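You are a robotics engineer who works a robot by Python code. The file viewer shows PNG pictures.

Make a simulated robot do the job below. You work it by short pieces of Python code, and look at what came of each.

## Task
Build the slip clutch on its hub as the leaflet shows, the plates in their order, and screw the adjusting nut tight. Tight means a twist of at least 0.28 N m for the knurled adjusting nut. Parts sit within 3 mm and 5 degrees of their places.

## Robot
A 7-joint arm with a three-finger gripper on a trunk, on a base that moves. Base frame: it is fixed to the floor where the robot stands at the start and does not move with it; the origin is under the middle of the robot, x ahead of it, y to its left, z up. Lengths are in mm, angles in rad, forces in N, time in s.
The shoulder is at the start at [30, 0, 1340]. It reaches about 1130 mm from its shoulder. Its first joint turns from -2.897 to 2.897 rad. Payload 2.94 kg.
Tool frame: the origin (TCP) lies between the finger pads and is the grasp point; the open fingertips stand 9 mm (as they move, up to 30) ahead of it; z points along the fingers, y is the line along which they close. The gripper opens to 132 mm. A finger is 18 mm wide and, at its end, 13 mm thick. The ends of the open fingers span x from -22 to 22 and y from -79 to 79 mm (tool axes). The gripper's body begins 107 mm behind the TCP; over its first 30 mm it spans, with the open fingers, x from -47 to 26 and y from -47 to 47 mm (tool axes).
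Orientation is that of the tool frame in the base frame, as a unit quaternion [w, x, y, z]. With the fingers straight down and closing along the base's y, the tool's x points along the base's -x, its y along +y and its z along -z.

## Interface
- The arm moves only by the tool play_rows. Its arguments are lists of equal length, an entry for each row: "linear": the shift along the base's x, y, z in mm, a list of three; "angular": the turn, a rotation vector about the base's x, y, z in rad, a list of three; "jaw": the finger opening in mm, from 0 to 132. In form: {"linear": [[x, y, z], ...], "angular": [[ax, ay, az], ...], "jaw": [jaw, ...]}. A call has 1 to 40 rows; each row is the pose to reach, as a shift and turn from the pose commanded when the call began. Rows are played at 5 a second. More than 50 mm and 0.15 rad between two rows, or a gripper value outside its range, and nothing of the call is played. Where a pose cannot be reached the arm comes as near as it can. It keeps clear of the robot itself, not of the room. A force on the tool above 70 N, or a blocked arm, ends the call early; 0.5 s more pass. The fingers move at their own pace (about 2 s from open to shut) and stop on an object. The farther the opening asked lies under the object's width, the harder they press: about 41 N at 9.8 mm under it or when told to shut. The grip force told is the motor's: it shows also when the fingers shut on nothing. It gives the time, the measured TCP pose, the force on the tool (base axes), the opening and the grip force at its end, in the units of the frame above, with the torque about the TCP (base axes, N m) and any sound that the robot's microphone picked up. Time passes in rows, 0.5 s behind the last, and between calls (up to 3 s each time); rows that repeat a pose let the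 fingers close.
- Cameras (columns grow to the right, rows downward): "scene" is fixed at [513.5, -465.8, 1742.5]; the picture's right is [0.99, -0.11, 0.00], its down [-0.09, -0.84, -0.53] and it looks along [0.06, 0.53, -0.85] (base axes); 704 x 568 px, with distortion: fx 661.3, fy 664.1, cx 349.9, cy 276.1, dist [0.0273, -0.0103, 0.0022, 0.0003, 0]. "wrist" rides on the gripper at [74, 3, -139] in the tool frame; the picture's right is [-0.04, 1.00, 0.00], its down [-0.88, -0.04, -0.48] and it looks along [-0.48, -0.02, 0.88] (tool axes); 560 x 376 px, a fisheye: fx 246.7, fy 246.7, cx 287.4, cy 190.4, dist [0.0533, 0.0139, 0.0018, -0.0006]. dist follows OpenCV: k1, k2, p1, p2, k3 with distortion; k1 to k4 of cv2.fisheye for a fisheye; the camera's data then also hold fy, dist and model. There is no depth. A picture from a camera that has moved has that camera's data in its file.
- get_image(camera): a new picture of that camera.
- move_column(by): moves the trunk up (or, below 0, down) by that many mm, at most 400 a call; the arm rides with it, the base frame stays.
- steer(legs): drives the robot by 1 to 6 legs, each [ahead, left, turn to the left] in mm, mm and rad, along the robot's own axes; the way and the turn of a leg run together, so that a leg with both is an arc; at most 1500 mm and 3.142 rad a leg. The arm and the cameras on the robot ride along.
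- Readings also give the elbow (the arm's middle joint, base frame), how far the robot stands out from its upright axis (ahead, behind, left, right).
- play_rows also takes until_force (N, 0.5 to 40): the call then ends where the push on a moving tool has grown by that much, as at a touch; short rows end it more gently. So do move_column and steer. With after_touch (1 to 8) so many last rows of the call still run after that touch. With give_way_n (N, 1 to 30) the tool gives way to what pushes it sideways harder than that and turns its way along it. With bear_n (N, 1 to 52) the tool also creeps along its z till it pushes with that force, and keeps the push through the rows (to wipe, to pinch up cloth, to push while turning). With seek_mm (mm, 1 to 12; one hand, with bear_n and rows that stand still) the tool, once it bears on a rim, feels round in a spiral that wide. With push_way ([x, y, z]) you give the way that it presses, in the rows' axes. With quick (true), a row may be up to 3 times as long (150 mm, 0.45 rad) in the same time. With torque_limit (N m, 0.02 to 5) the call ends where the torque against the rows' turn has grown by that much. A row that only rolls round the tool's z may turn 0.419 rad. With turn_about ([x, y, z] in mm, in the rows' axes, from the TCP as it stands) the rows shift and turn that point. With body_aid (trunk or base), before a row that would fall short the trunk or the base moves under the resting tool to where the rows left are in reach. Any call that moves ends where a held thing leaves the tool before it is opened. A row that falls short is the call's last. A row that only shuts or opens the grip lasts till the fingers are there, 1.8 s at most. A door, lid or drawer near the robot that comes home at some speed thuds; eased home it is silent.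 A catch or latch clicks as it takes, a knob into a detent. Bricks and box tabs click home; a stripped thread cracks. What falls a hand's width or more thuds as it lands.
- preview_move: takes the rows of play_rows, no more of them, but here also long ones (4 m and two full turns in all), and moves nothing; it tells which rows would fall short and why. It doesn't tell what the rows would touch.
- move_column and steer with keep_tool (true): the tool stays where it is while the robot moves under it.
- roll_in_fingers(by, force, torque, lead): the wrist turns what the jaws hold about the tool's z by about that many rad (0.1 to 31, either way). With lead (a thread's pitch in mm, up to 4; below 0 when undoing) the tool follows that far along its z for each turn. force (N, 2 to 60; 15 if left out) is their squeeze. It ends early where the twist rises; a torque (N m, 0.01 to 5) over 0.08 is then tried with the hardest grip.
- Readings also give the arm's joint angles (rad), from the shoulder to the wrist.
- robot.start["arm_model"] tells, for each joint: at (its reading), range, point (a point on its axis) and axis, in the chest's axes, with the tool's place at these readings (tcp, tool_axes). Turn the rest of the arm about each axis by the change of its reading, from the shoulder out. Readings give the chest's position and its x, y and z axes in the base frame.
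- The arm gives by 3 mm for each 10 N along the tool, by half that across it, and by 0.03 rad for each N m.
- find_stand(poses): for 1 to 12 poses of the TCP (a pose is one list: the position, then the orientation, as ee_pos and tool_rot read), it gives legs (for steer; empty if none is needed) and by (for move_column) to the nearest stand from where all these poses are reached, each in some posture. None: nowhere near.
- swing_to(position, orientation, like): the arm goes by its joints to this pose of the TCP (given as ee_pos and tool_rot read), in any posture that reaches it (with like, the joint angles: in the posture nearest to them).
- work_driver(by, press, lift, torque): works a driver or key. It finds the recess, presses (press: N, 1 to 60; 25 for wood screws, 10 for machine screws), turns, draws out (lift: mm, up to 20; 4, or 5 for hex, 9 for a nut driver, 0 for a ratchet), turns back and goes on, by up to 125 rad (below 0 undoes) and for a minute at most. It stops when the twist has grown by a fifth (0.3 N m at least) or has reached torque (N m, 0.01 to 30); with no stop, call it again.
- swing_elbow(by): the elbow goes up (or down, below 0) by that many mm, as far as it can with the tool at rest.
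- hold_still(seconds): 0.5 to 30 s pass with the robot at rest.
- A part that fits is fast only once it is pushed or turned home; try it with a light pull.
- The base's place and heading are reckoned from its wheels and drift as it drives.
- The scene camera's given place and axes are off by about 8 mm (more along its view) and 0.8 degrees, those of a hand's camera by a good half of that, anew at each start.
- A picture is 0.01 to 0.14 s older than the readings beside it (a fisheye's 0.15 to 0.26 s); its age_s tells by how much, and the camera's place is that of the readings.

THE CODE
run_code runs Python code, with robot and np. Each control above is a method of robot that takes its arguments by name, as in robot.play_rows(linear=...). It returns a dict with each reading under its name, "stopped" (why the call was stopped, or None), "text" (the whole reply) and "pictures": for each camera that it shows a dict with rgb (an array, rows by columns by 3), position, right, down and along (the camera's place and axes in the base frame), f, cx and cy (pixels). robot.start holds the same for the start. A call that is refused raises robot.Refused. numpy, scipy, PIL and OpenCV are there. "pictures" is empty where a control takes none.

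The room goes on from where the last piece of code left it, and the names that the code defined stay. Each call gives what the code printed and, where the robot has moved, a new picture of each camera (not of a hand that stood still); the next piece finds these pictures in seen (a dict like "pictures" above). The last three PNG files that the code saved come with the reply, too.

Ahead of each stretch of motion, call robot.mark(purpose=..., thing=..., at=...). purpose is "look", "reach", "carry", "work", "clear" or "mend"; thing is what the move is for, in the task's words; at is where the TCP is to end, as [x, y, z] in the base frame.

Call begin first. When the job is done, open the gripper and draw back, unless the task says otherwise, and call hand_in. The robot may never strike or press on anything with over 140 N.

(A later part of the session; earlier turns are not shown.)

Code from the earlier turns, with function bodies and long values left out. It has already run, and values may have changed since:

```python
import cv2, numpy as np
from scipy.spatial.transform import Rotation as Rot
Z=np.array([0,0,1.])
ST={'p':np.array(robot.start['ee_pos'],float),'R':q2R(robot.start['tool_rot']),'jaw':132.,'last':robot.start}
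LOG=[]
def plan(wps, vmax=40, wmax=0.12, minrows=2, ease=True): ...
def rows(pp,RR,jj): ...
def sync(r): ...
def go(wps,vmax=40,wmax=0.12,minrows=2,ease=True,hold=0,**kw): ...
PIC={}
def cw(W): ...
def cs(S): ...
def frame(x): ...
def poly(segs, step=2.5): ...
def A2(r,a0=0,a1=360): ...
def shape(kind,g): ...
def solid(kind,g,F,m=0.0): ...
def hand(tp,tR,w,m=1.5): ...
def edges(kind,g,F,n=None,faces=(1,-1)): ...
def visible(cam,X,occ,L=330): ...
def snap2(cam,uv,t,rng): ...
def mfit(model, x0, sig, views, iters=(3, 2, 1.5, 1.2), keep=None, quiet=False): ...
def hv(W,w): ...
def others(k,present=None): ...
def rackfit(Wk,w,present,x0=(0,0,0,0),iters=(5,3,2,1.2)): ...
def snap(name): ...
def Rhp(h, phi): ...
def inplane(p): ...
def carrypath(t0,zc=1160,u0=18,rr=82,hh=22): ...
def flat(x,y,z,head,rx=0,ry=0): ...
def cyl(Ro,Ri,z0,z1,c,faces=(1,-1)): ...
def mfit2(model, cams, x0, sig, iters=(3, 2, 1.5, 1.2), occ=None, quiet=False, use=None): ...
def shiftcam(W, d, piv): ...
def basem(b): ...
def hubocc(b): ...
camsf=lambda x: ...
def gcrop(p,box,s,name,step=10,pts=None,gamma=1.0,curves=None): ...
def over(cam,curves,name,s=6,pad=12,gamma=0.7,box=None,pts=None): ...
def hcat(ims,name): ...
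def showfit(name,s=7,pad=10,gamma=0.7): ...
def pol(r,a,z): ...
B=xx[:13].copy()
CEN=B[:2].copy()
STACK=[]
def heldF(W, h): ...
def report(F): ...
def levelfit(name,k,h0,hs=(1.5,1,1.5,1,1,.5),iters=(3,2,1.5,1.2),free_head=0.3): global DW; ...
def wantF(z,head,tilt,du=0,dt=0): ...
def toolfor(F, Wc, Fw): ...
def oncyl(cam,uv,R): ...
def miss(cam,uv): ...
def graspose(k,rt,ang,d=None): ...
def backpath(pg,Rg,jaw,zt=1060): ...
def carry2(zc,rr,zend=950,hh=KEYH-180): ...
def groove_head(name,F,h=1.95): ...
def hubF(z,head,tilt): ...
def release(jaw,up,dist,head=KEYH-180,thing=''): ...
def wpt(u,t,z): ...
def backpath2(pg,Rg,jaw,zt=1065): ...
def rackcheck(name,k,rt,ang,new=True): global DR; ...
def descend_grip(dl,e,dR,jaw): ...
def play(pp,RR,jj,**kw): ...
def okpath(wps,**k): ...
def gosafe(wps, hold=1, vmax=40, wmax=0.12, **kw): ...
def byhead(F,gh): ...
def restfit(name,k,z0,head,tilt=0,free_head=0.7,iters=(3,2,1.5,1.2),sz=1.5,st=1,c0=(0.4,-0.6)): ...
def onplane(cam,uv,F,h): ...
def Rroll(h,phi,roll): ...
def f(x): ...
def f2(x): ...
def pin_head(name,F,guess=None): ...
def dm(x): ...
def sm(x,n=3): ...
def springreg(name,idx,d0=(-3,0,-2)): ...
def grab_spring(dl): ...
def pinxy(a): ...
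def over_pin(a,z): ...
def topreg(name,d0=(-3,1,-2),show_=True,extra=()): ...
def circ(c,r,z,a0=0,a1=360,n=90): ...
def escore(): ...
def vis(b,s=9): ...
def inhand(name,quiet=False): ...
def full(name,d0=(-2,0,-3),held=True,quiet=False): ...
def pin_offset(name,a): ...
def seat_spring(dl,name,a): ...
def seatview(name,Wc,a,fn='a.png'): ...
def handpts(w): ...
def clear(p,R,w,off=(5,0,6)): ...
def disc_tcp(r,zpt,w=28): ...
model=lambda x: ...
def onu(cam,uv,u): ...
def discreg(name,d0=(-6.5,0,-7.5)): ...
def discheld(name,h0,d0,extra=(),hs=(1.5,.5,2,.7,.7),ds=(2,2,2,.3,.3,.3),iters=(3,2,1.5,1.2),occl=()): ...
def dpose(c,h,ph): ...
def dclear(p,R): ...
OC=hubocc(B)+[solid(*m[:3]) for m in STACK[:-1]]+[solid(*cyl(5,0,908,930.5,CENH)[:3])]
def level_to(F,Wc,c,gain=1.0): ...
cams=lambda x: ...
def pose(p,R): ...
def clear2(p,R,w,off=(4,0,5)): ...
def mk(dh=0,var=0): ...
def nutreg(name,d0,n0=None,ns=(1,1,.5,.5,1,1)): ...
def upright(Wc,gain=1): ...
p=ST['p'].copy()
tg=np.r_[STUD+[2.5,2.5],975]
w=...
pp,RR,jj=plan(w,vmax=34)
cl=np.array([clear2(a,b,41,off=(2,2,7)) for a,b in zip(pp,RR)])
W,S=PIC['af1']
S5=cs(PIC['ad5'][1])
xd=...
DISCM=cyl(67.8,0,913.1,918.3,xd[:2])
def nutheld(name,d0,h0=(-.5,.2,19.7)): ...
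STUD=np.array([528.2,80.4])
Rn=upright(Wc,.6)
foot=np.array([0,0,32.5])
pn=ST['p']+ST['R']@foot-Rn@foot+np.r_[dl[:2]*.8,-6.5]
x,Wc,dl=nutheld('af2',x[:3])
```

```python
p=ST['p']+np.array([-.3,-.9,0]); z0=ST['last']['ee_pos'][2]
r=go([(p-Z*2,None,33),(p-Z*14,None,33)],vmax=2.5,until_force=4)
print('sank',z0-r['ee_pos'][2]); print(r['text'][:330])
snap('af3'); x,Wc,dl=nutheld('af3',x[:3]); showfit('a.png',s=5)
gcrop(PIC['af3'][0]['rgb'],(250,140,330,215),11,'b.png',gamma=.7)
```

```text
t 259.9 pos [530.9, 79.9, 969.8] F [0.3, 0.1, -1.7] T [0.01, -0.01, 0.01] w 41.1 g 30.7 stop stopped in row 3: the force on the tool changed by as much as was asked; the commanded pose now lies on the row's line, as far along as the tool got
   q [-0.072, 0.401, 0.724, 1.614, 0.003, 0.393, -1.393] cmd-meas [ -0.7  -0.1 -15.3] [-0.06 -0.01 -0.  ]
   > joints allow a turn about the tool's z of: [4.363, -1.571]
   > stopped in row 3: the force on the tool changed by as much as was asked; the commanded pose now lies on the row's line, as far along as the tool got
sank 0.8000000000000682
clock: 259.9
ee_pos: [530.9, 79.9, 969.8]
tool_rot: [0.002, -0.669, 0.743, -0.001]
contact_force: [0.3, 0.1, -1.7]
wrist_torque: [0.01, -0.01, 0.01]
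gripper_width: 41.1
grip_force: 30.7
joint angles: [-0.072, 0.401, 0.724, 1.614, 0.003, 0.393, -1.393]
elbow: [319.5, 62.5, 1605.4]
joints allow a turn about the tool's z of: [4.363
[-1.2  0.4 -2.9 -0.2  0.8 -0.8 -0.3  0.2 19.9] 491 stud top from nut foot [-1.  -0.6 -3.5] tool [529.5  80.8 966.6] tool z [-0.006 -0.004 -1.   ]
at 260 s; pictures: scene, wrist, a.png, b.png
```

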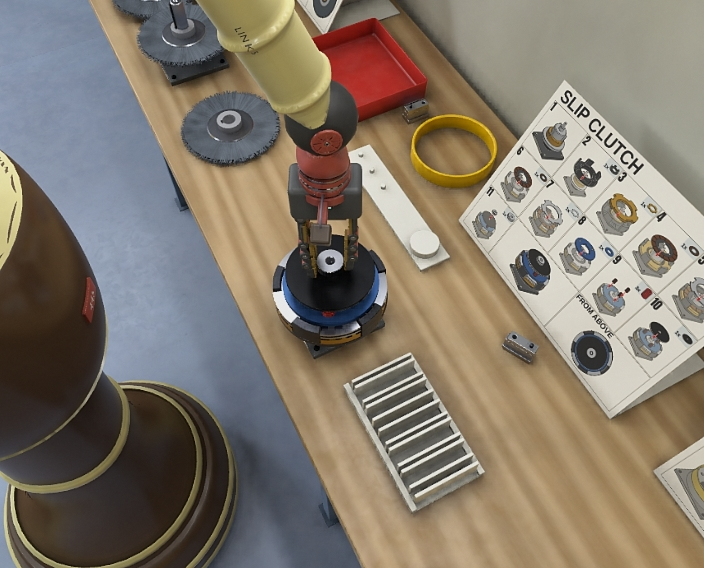

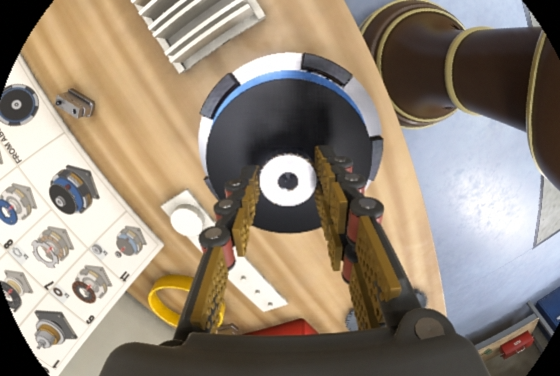

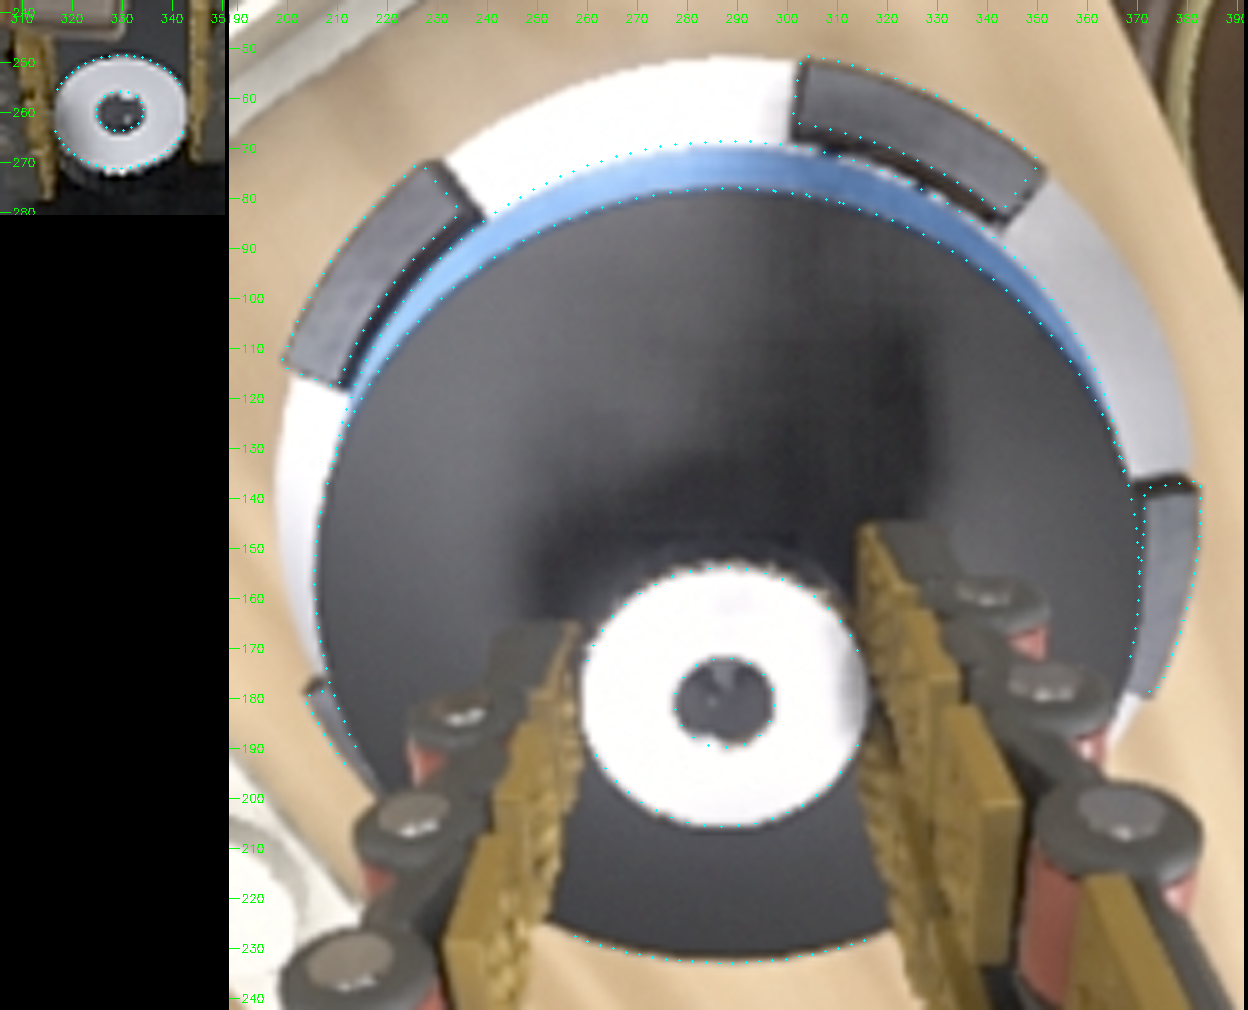

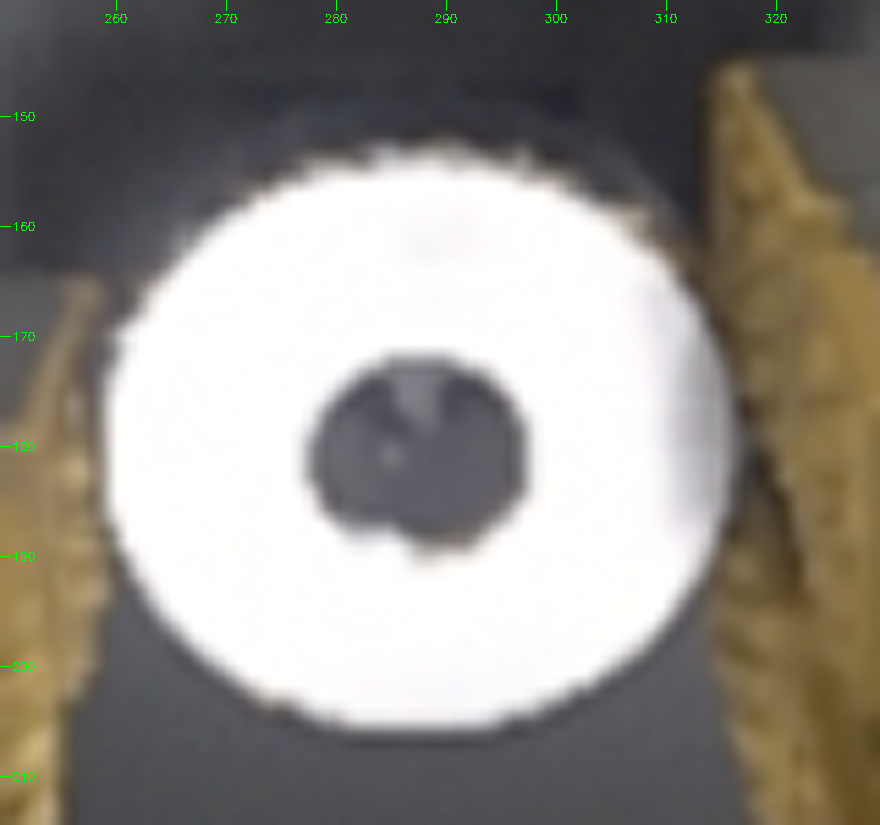

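```python
z0=ST['last']['ee_pos'][2]
r=go([(ST['p']+np.array([-.9,-.3,0]),None,33)],minrows=1,ease=False)
r=play([ST['p']]*8,[ST['R']]*8,[33]*8,bear_n=6,seek_mm=2)
print('sank',z0-r['ee_pos'][2]); print(r['text'])
snap('af4'); x,Wc,dl=nutheld('af4',x[:3]); showfit('a.png',s=5)
gcrop(PIC['af4'][0]['rgb'],(250,140,330,215),11,'b.png',gamma=.7)
```

```text
t 260.3 pos [529.3, 78.0, 970.4] F [0.3, 1.8, 0.2] T [0.11, 0.01, -0.01] w 41.1 g 31.1 stop None
   q [-0.068, 0.398, 0.724, 1.618, 0.01, 0.387, -1.403] cmd-meas [ 0.7  1.6 -0.6] [0.01 0.16 0.08]
   > joints allow a turn about the tool's z of: [4.363, -1.571]
t 265.8 pos [529.0, 81.4, 966.3] F [-1.1, 6.3, -0.4] T [0.11, 0.02, -0.02] w 41.1 g 30.5 stop stopped in row 8: it sank and bears again, or is held from two sides; the commanded pose is now the measured one
   q [-0.072, 0.414, 0.723, 1.606, 0.005, 0.4, -1.395] cmd-meas [ 1.  -1.8  3.5] [ 0.05 -0.57  0.16]
   > mean force: [-0.1, 0.76, 4.07]
   > joints allow a turn about the tool's z of: [4.363, -1.571]
   > the tool went since the first touch: [0.5, 1.8, -4.3]
   > stopped in row 8: it sank and bears again, or is held from two sides; the commanded pose is now the measured one
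sank 3.5
clock: 265.8
ee_pos: [529.0, 81.4, 966.3]
tool_rot: [-0.002, -0.668, 0.744, 0.002]
contact_force: [-1.1, 6.3, -0.4]
mean force: [-0.1, 0.76, 4.07]
wrist_torque: [0.11, 0.02, -0.02]
gripper_width: 41.1
grip_force: 30.5
joint angles: [-0.072, 0.414, 0.723, 1.606, 0.005, 0.4, -1.395]
elbow: [326.1, 64.8, 1604.0]
joints allow a turn about the tool's z of: [4.363, -1.571]
the tool went since the first touch: [0.5, 1.8, -4.3]
trunk travel left (down, up): [-404.0, 136.0]
robot x, y, heading: [-12.6, 43.5, -0.003]
stands out: [597.0, 297.0, 281.0, 270.0]
chest position: [-6.8, 44.2, 1338.5]
chest axes: [[1.0, 0.0026, -0.005], [-0.0026, 1.0, -0.0022], [0.005, 0.0022, 1.0]]
stopped in row 8: it sank and bears again, or is held from two sides; the commanded pose is now the measured one
[-0.1  0.8 -3.1 -0.2  0.8 -1.1 -1.   0.2 20.5] 466 stud top from nut foot [-0.3 -2.2  1.2] tool [529.1  81.8 962.4] tool z [-0.018 -0.005 -1.   ]
at 266 s; pictures: scene, wrist, a.png, b.png
```

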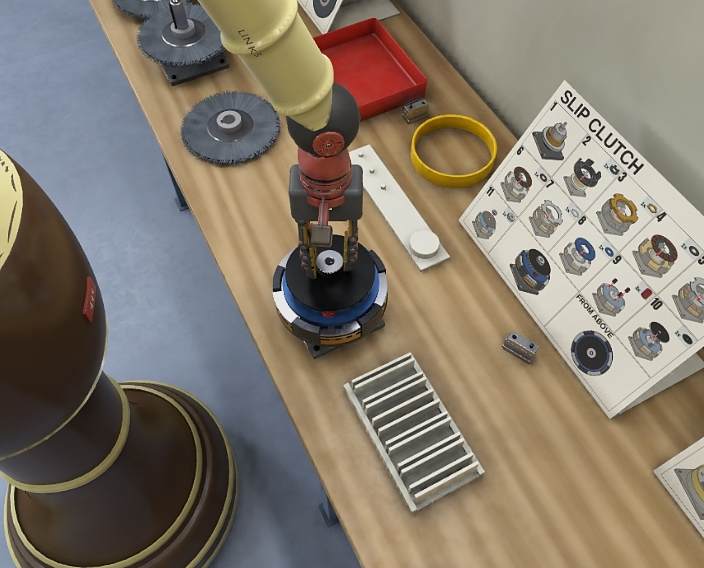

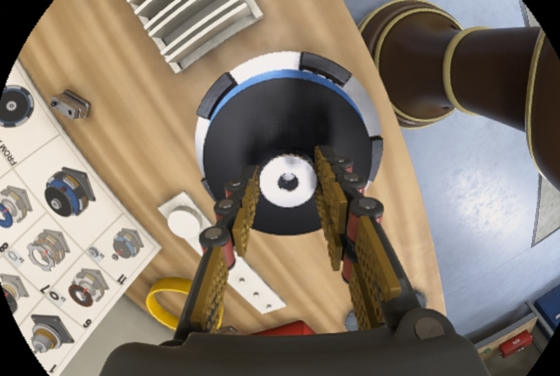

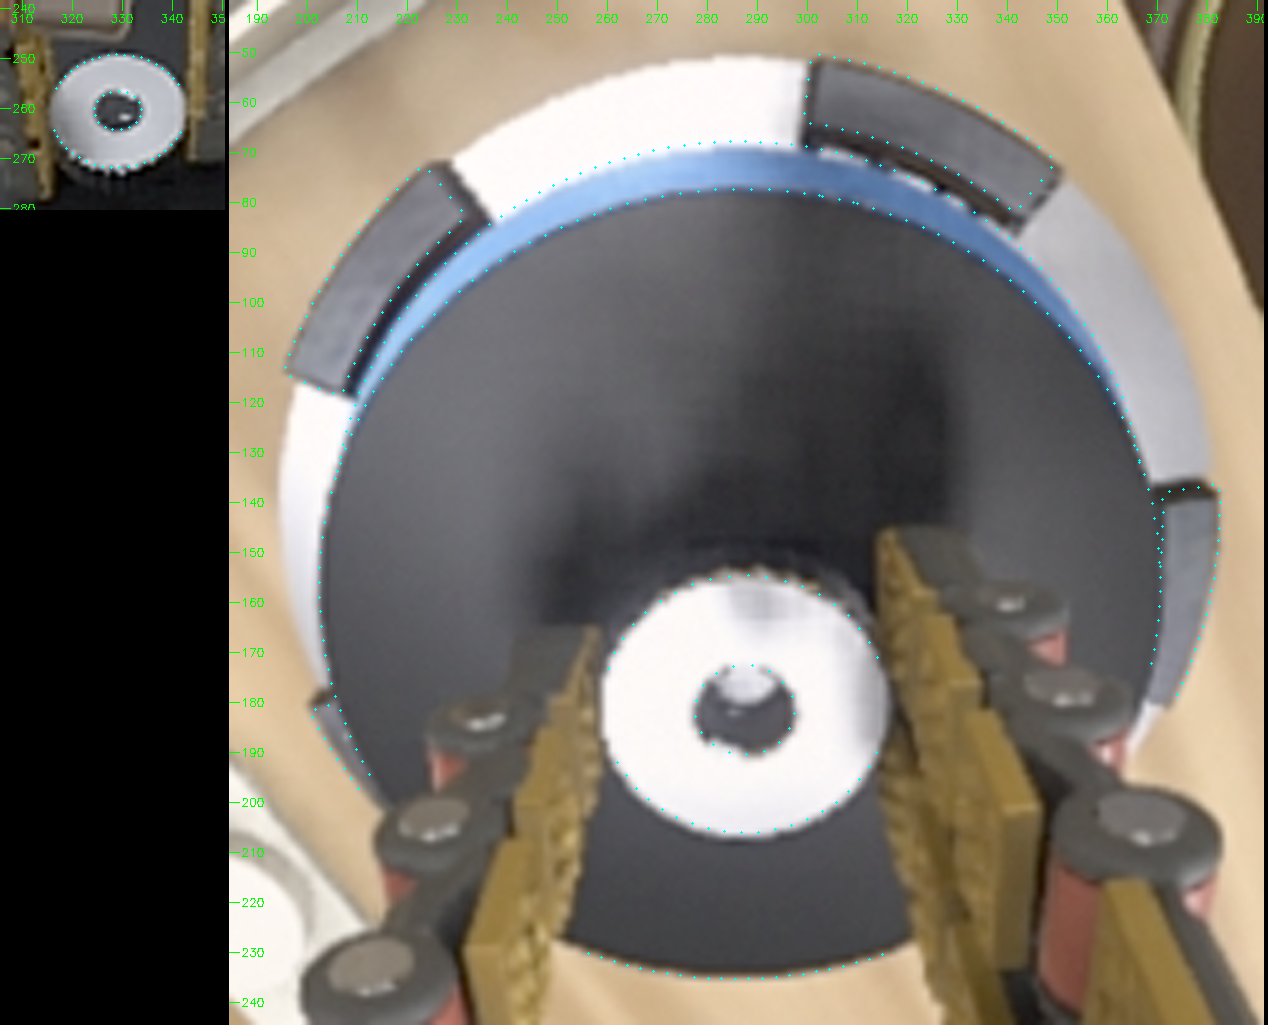

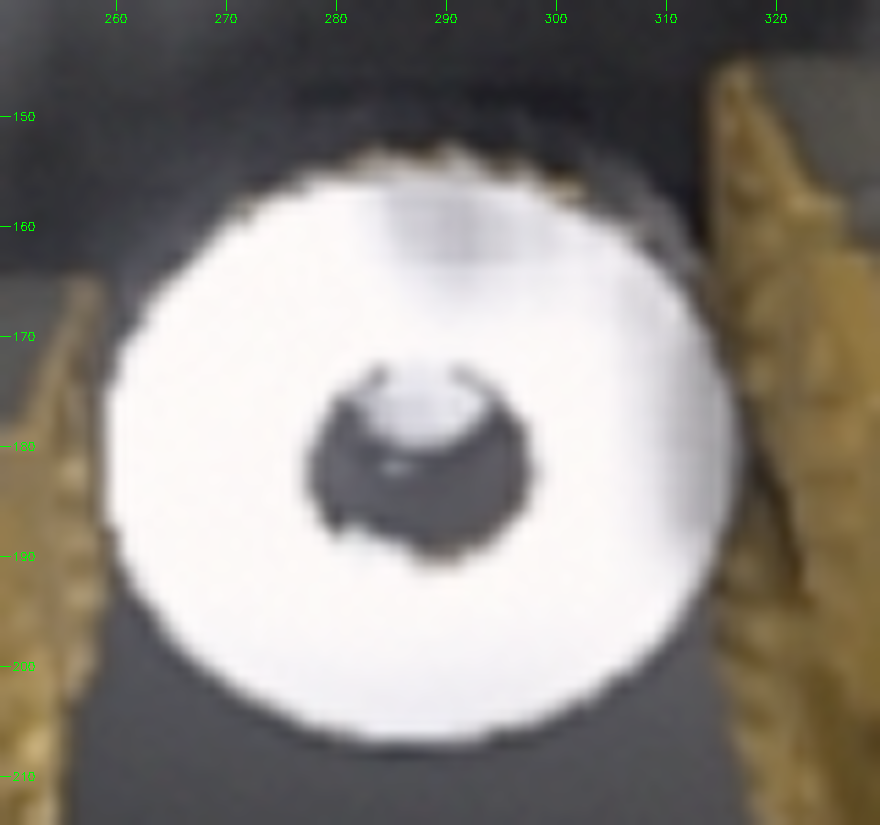

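```python
robot.mark(purpose='work',thing='knurled adjusting nut',at=[529,82,950])
p=ST['p'].copy(); R=ST['R']; z0=p[2]
ax=-Z; off=R@np.array([-.8,.2,0]); c=p+off+[0,.6,0]
ang=np.r_[.12,np.arange(.4,3.61,.32)]
RR=[Rot.from_rotvec(ax*a).as_matrix()@R for a in ang]; pp=[c-Rot.from_rotvec(ax*a).apply(off) for a in ang]
print(robot.preview_move(**rows(pp,RR,[33]*len(pp)))['text'])
r=play(pp,RR,[33]*len(pp),bear_n=4,torque_limit=.15)
print('sank',z0-r['ee_pos'][2]); print(r['text'])
snap('af5'); x,Wc,dl=nutheld('af5',x[:3]); showfit('a.png',s=5)
gcrop(PIC['af5'][0]['rgb'],(250,140,330,215),11,'b.png',gamma=.7)
```

```text
would fall short: row 11, 12 (row 11: joint 7 at its end (1 is at the shoulder); short by 2.0 mm and 1.204 rad; another posture of the arm reaches the last pose; with body_aid the robot looks for a place from which the rows are in reach)
t 268.7 pos [527.7, 79.4, 965.0] F [-1.8, -9.8, 2.4] T [-0.3, -0.02, 0.03] w 41.1 g 25.1 stop None
   q [-0.077, 0.415, 0.723, 1.611, -0.017, 0.389, 2.232] cmd-meas [1.4 4.2 1.3] [ 0.2  -0.22 -0.07]
   > joints allow a turn about the tool's z of: [0.698, -5.236]
sank 1.2999999999999545
clock: 268.7
ee_pos: [527.7, 79.4, 965.0]
tool_rot: [0.003, 0.876, 0.482, -0.001]
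contact_force: [-1.8, -9.8, 2.4]
wrist_torque: [-0.3, -0.02, 0.03]
gripper_width: 41.1
grip_force: 25.1
joint angles: [-0.077, 0.415, 0.723, 1.611, -0.017, 0.389, 2.232]
elbow: [325.2, 66.1, 1596.6]
joints allow a turn about the tool's z of: [0.698, -5.236]
trunk travel left (down, up): [-404.0, 136.0]
robot x, y, heading: [-12.7, 43.4, -0.003]
stands out: [606.0, 297.0, 276.0, 270.0]
chest position: [-7.6, 39.8, 1338.8]
chest axes: [[1.0, 0.0026, -0.0044], [-0.0026, 1.0, 0.0004], [0.0044, -0.0003, 1.0]]
[-0.2  3.3 -4.3 -1.   0.5 -0.3 -0.1 -0.1 18. ] 332 stud top from nut foot [ 0.3 -0.9  1.4] tool [528.3  82.1 959.8] tool z [-0.007 -0.023 -1.   ]
at 269 s; pictures: scene, wrist, a.png, b.png
```

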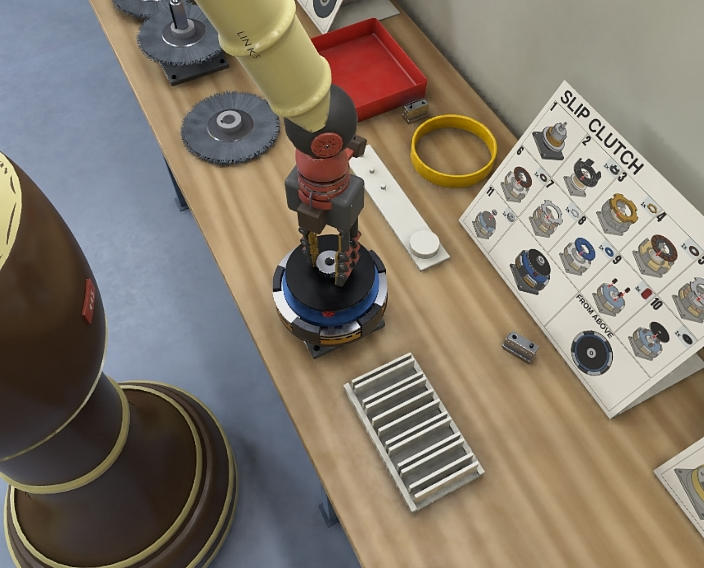

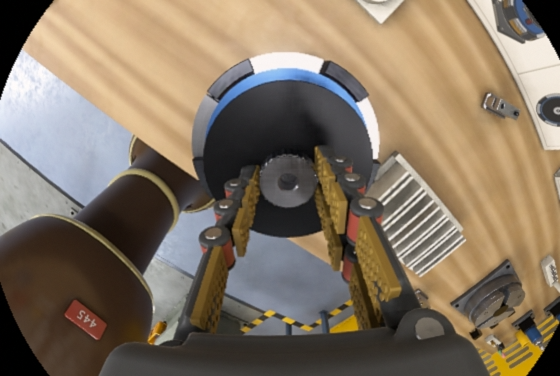

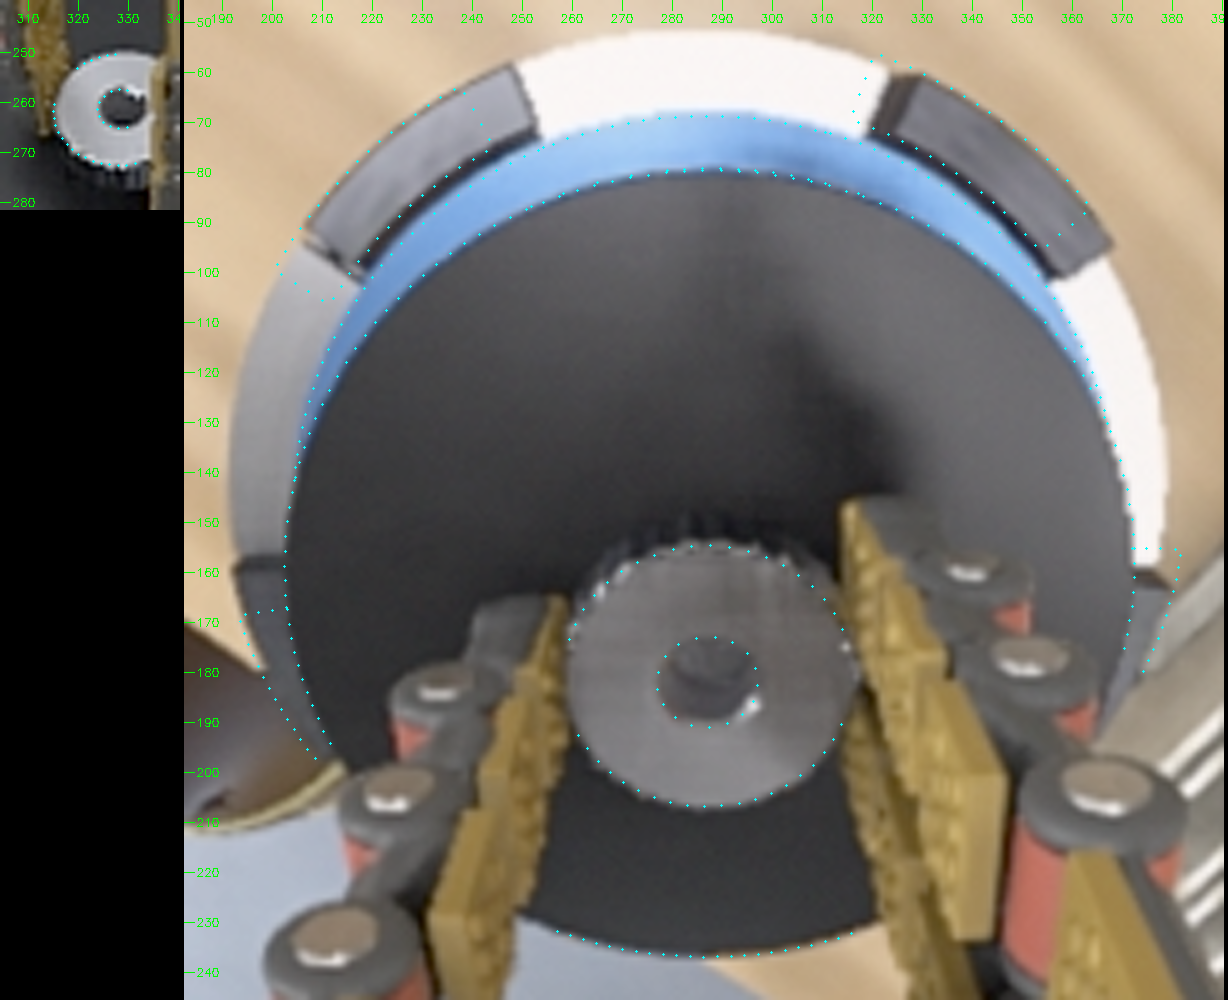

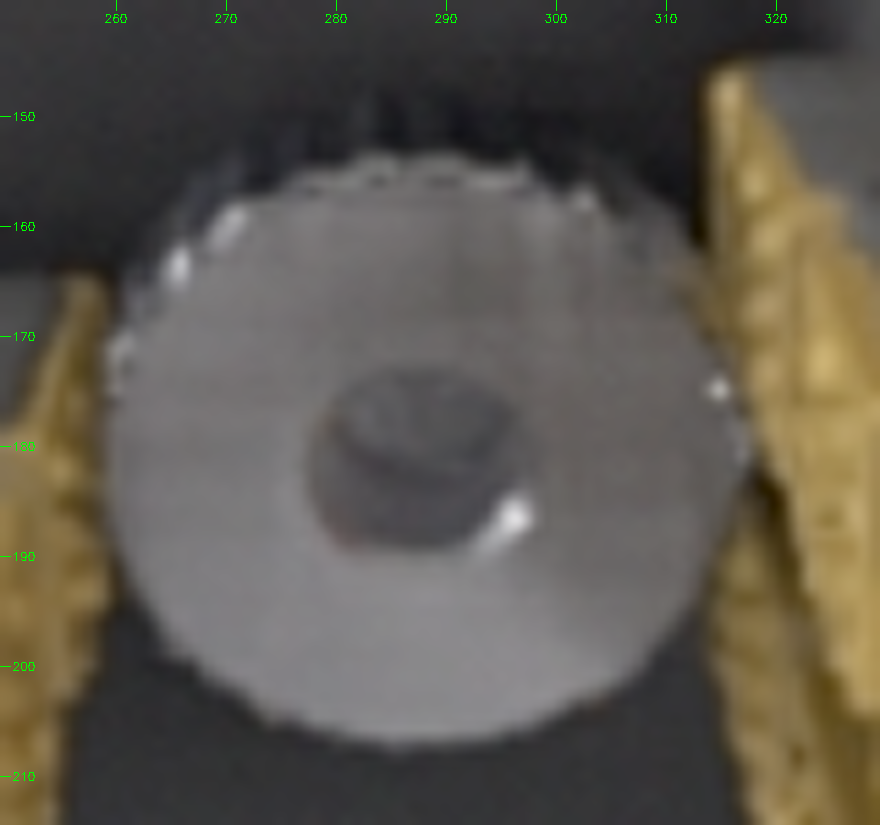

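```python
r=robot.hold_still(seconds=0.5); print(r['text'][:330])
for n in ('ad5','af5'):
    S=cs(PIC[n][1]); W=cw(PIC[n][0])
    xb=mfit2(lambda x:[('lugs',[B[3],B[4],B[5],B[7]-B[6]],flat(x[0],x[1],(B[7]+B[6])/2,x[2]),(1,))],lambda x:[S],[*CEN,B[2]],[2,2,5],iters=(4,3,2,1.2),occ=lambda x:[[solid(*DISCM[:3]),hv(W,W['w']+4)]])
print(B[2], np.degrees(np.arctan2(PIC['af5'][0]['tR'][1,0],PIC['af5'][0]['tR'][0,0])), np.degrees(np.arctan2(ST['R'][1,0],ST['R'][0,0])))
snap('af6'); a=gcrop(PIC['af5'][0]['rgb'],(180,40,390,250),3,None); b=gcrop(PIC['af6'][0]['rgb'],(180,40,390,250),3,None); hcat([a,b],'a.png')
```

```text
clock: 269.2
ee_pos: [527.7, 79.4, 965.0]
tool_rot: [0.003, 0.876, 0.482, -0.001]
contact_force: [-3.0, -9.9, 3.6]
mean force: [-1.79, -9.63, 3.2]
wrist_torque: [-0.27, -0.05, 0.06]
gripper_width: 41.1
grip_force: 24.8
joint angles: [-0.077, 0.415, 0.721, 1.609, -0.017, 0.389, 2.232]
elbow: [325.2, 66.1, 1596.6]
trunk travel lef
mfit [527.3  80.8 203. ] 
  sd [0.1 0.1 0.1] med px 0.23 n 153
mfit [527.4  80.8 203. ] 
  sd [0.1 0.1 0.1] med px 0.26 n 148
203.16785498794226 57.72787215980011 57.64110053401487
at 269 s; pictures: scene, wrist, a.png
```

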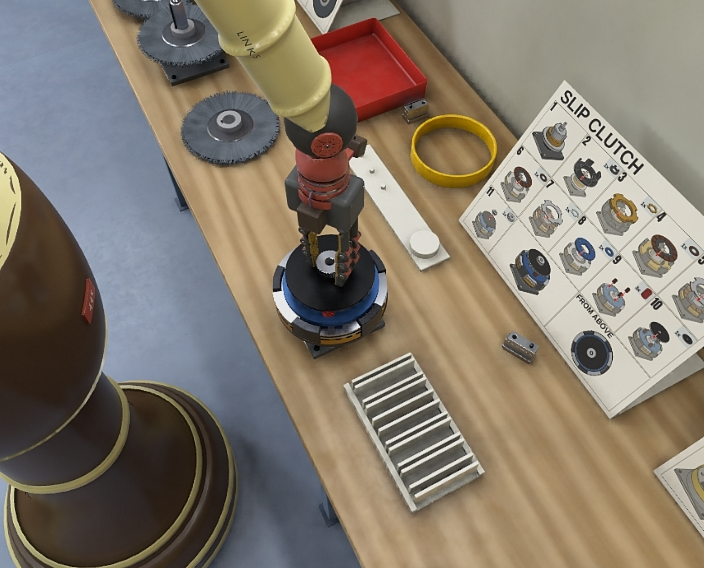

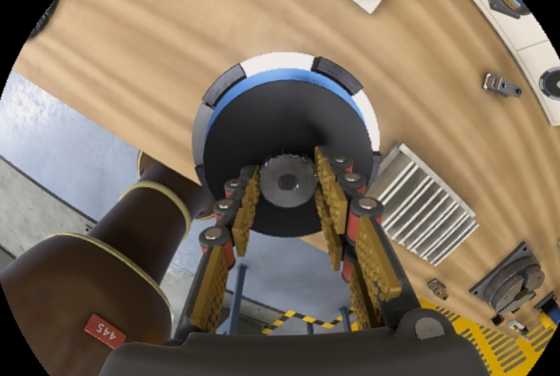

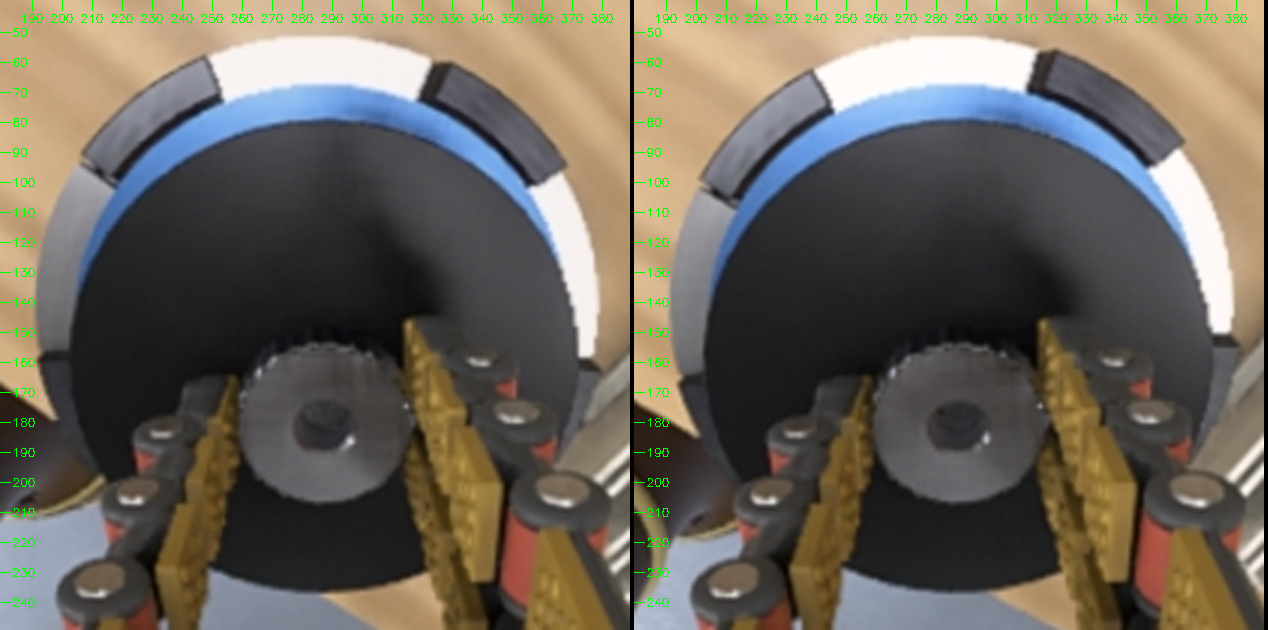

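```python
x6,Wc6,dl6=nutheld('af6',x[:3],h0=(-.8,.1,19.7))
r=go([(ST['p']+np.array([-.7,-3.2,0]),None,33)],minrows=2,ease=False,hold=1)
r=robot.roll_in_fingers(by=6.3,force=15,lead=1.75); print(r['text']); sync(r); LOG.append(r)
```

```text
[-0.4  3.3 -4.2 -1.   0.4 -0.1 -0.4 -0.1 18.2] 350 stud top from nut foot [ 0.6 -0.7  1.5] tool [528.1  82.1 959.9] tool z [-0.005 -0.023 -1.   ]
t 269.9 pos [527.7, 79.3, 964.9] F [-0.9, -1.1, 2.6] T [-0.11, -0.04, -0.02] w 41.1 g 24.9 stop None
   q [-0.072, 0.414, 0.723, 1.611, -0.007, 0.387, 2.217] cmd-meas [-0.7 -3.1  0.1] [-0.16  0.05 -0.  ]
   > joints allow a turn about the tool's z of: [0.698, -5.061]
clock: 297.2
ee_pos: [528.8, 79.9, 963.0]
tool_rot: [-0.001, 0.88, 0.475, -0.002]
contact_force: [0.4, -0.6, 1.1]
mean force: [0.17, -0.34, -0.48]
wrist_torque: [0.03, 0.01, 0.0]
gripper_width: 61.3
grip_force: 0.1
joint angles: [-0.073, 0.41, 0.738, 1.593, -0.002, 0.4, 2.229]
elbow: [322.4, 62.8, 1599.4]
trunk travel left (down, up): [-404.0, 136.0]
robot x, y, heading: [-12.7, 43.4, -0.001]
stands out: [609.0, 297.0, 279.0, 270.0]
chest position: [-7.1, 42.3, 1339.7]
chest axes: [[1.0, 0.0026, -0.0049], [-0.0026, 1.0, -0.0013], [0.0049, 0.0013, 1.0]]
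fingers rolled: 6.301
strokes: 3
at 297 s; pictures: scene, wrist
```

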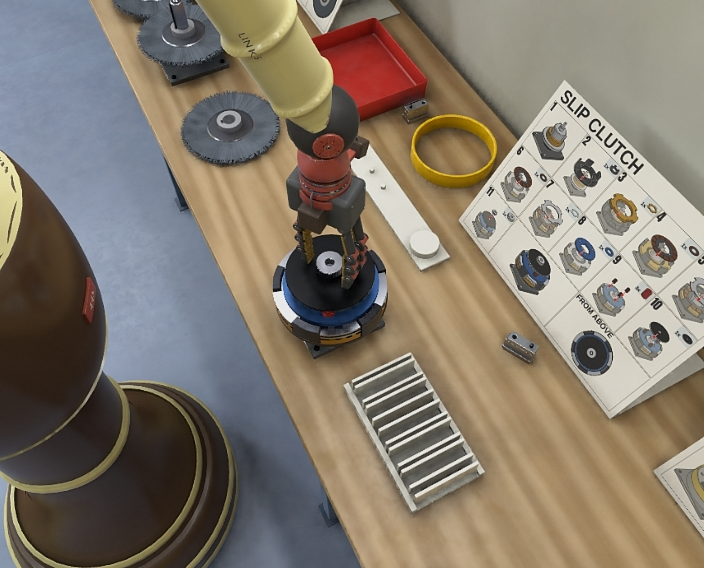

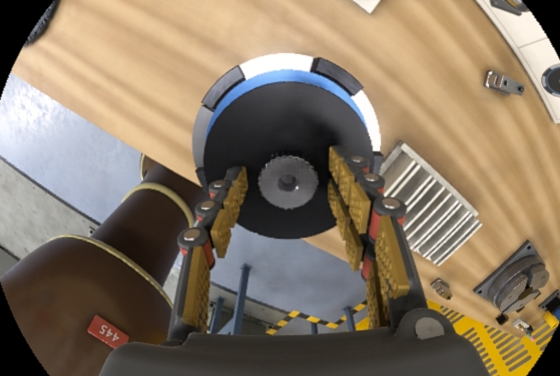

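```python
ST['jaw']=61.3
snap('ag1')
def nutz(name,z0):
    W=cw(PIC[name][0]);S=cs(PIC[name][1]); w=W['w']
    xs=mfit2(lambda x:[cyl(x[2],x[3],x[1]-12.7,x[1],(x[0],80.4),(1,))],lambda x:[S],[528.2,z0,20.1,7],[1,4,.3,.3],iters=(3,2,1.2,1),occ=lambda x:[[hand(W['tp']+[0,1,-4],W['tR'],w,m=3)]],quiet=True); v=mfit.vis
    cams=lambda x:[shiftcam(W,x[:6],W['tp'])]
    xw=mfit2(lambda x:[cyl(20.1,7,x[6]-12.7,x[6],x[7:9],(1,)),basem(B)[1],STACK[-1],cyl(67.8,0,x[9]-5.2,x[9],xd[:2])],cams,[-.4,2,-4,-.5,.4,-.2,xs[1],528.2,80.8,918.3],[3,3,3,.4,.4,.5,3,.5,.5,2],iters=(4,3,2,1.2,1),occ=lambda x:[[hv(cams(x)[0],w)]+OC],quiet=True)
    Wc=cams(xw)[0]; mfit.vis=v+mfit.vis
    print(name,'scene',xs.round(2),'wrist',xw.round(1),'nut top in tool',(Wc['tR'].T@(np.r_[xw[7:9],xw[6]]-Wc['tp'])).round(1),'tool z',round(Wc['tp'][2],1)); return xs,xw
for n in ('af3','af4','af6','ag1'): nutz(n,942)
showfit('a.png',s=5)
hcat([gcrop(PIC[n][1]['rgb'],(305,240,355,285),8,None,gamma=.7) for n in ('af4','af6','ag1')],'b.png')
hcat([gcrop(PIC[n][0]['rgb'],(250,140,325,215),6,None,gamma=.6) for n in ('af4','af6','ag1')],'c.png')
```

```text
af3 scene [529.54 945.66  20.38   7.05] wrist [ -1.7   0.7  -2.6  -0.4   0.5   0.8 947.7 528.8  81.1 918.2] nut top in tool [-0.1  0.2 19.3] tool z 966.9
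af4 scene [528.58 944.25  20.39   6.88] wrist [ -0.5   1.1  -2.7  -0.4   0.6  -1.  945.  528.2  82.  918.3] nut top in tool [-0.   0.3 17.8] tool z 962.8
af6 scene [528.43 943.34  20.38   6.88] wrist [ -0.    3.3  -3.   -1.1   0.8   0.1 943.3 528.   81.2 919.8] nut top in tool [-0.6  0.1 17.8] tool z 961.1
ag1 scene [528.54 941.65  20.28   6.94] wrist [  0.3   3.6  -4.1  -1.2   0.6   0.2 943.7 528.8  82.7 919.6] nut top in tool [ 0.1  0.  15.9] tool z 959.6
at 297 s; pictures: a.png, b.png, c.png
```

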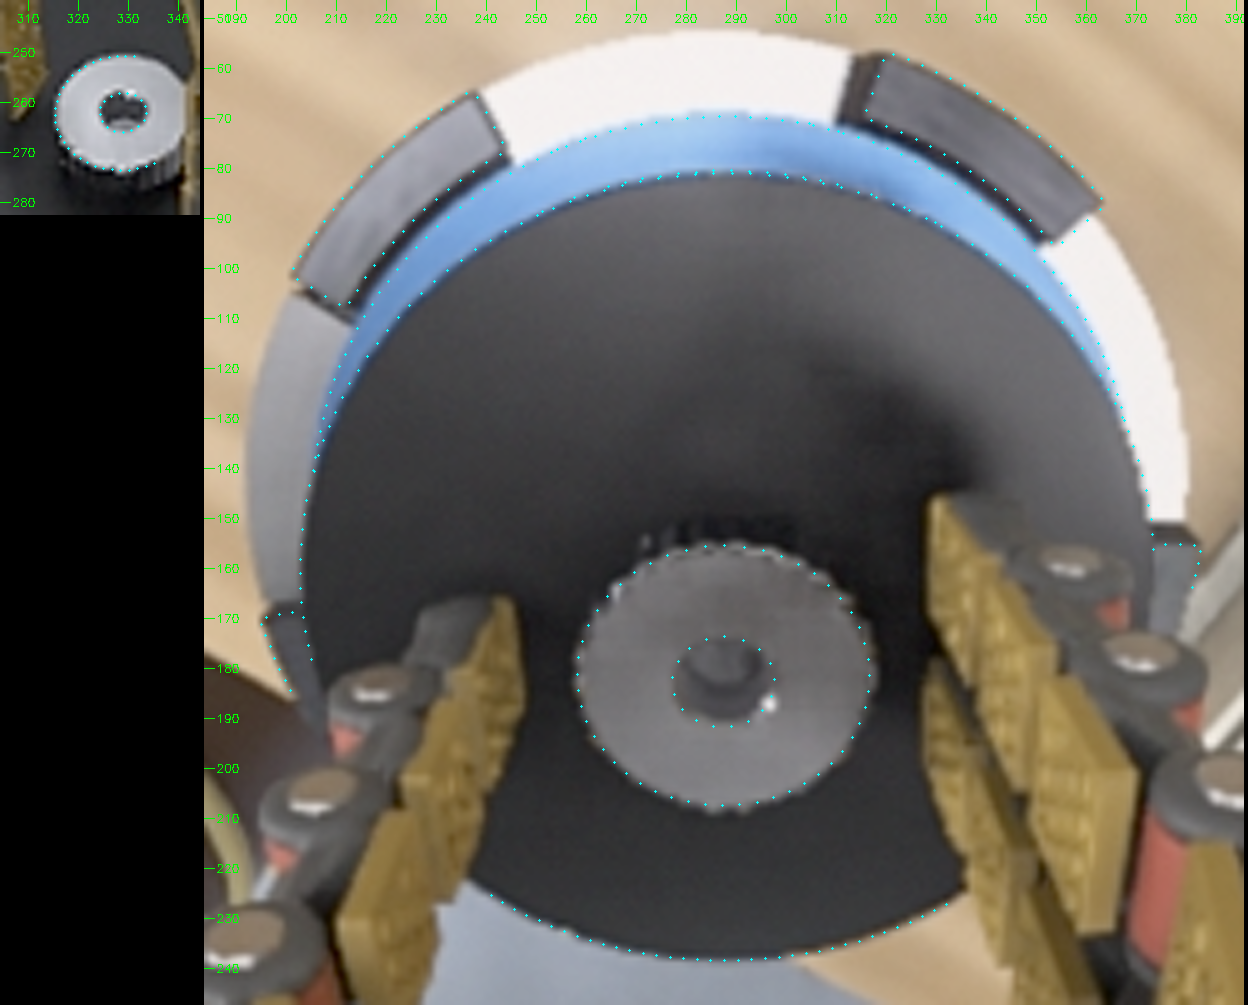

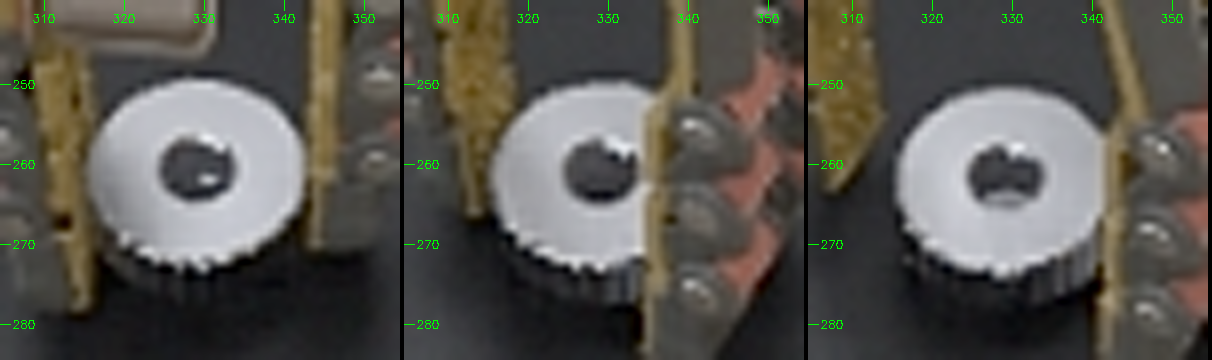

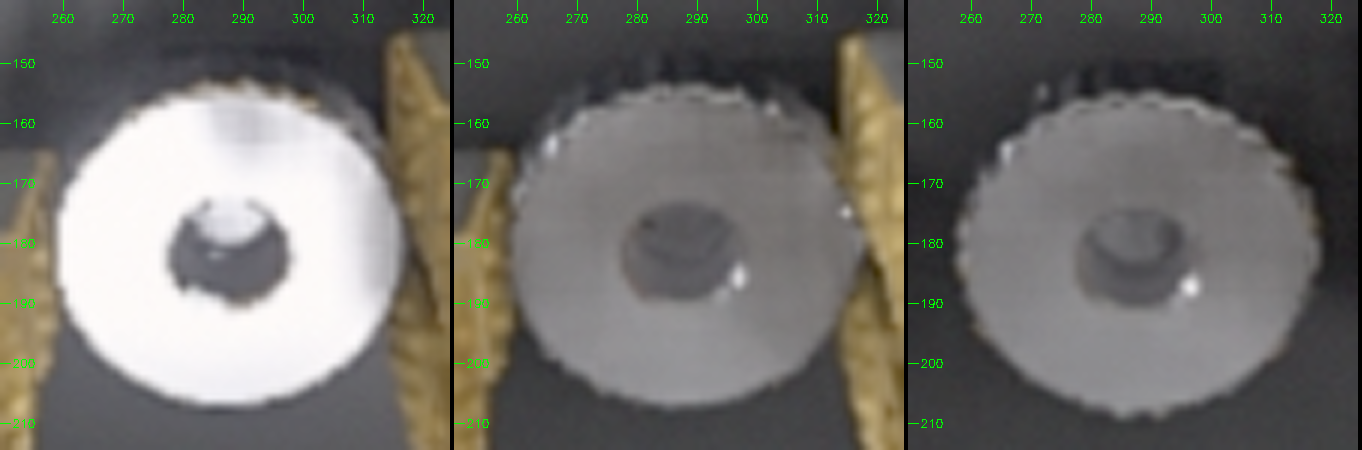

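```python
r=go([(ST['p']+Z*1.8,None,52)],minrows=2,ease=False)
r=robot.roll_in_fingers(by=31,force=15,lead=1.75); print(r['text']); sync(r); LOG.append(r); ST['jaw']=r['gripper_width']
snap('ag2'); xs,xw=nutz('ag2',933); showfit('a.png',s=5)
gcrop(PIC['ag2'][1]['rgb'],(295,235,365,300),12,'b.png',gamma=.7)
```

```text
t 298.7 pos [528.6, 79.8, 965.2] F [0.0, -0.4, 0.6] T [0.01, 0.07, -0.02] w 52.2 g 0.4 stop None
   q [-0.073, 0.403, 0.74, 1.599, -0.002, 0.394, 2.229] cmd-meas [ 0.2  0.1 -0.4] [ 0.15  0.21 -0.1 ]
   > joints allow a turn about the tool's z of: [0.698, -5.236]
clock: 382.9
ee_pos: [529.4, 79.7, 962.4]
tool_rot: [-0.011, -0.195, 0.981, -0.003]
contact_force: [-0.3, -0.3, -0.1]
mean force: [-0.08, -0.13, -0.19]
wrist_torque: [0.01, -0.01, 0.01]
gripper_width: 61.1
grip_force: 0.1
joint angles: [-0.077, 0.419, 0.735, 1.581, -0.017, 0.424, -0.298]
elbow: [324.2, 63.5, 1597.1]
trunk travel left (down, up): [-404.0, 136.0]
robot x, y, heading: [-12.7, 43.4, -0.001]
stands out: [603.0, 297.0, 279.0, 270.0]
chest position: [-7.1, 42.4, 1339.7]
chest axes: [[1.0, 0.0026, -0.0049], [-0.0026, 1.0, -0.0013], [0.0049, 0.0013, 1.0]]
fingers rolled: 16.284
strokes: 9
stopped: it turns too hard, or the strokes slip, at about 0.58 N m
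ag2 scene [528.06 936.73  20.49   6.69] wrist [  0.6   0.4  -2.6  -0.4   0.6  -0.7 938.2 528.5  81.5 918.1] nut top in tool [-1.   0.1 21.6] tool z 959.8
at 383 s; pictures: scene, wrist, a.png, b.png
```

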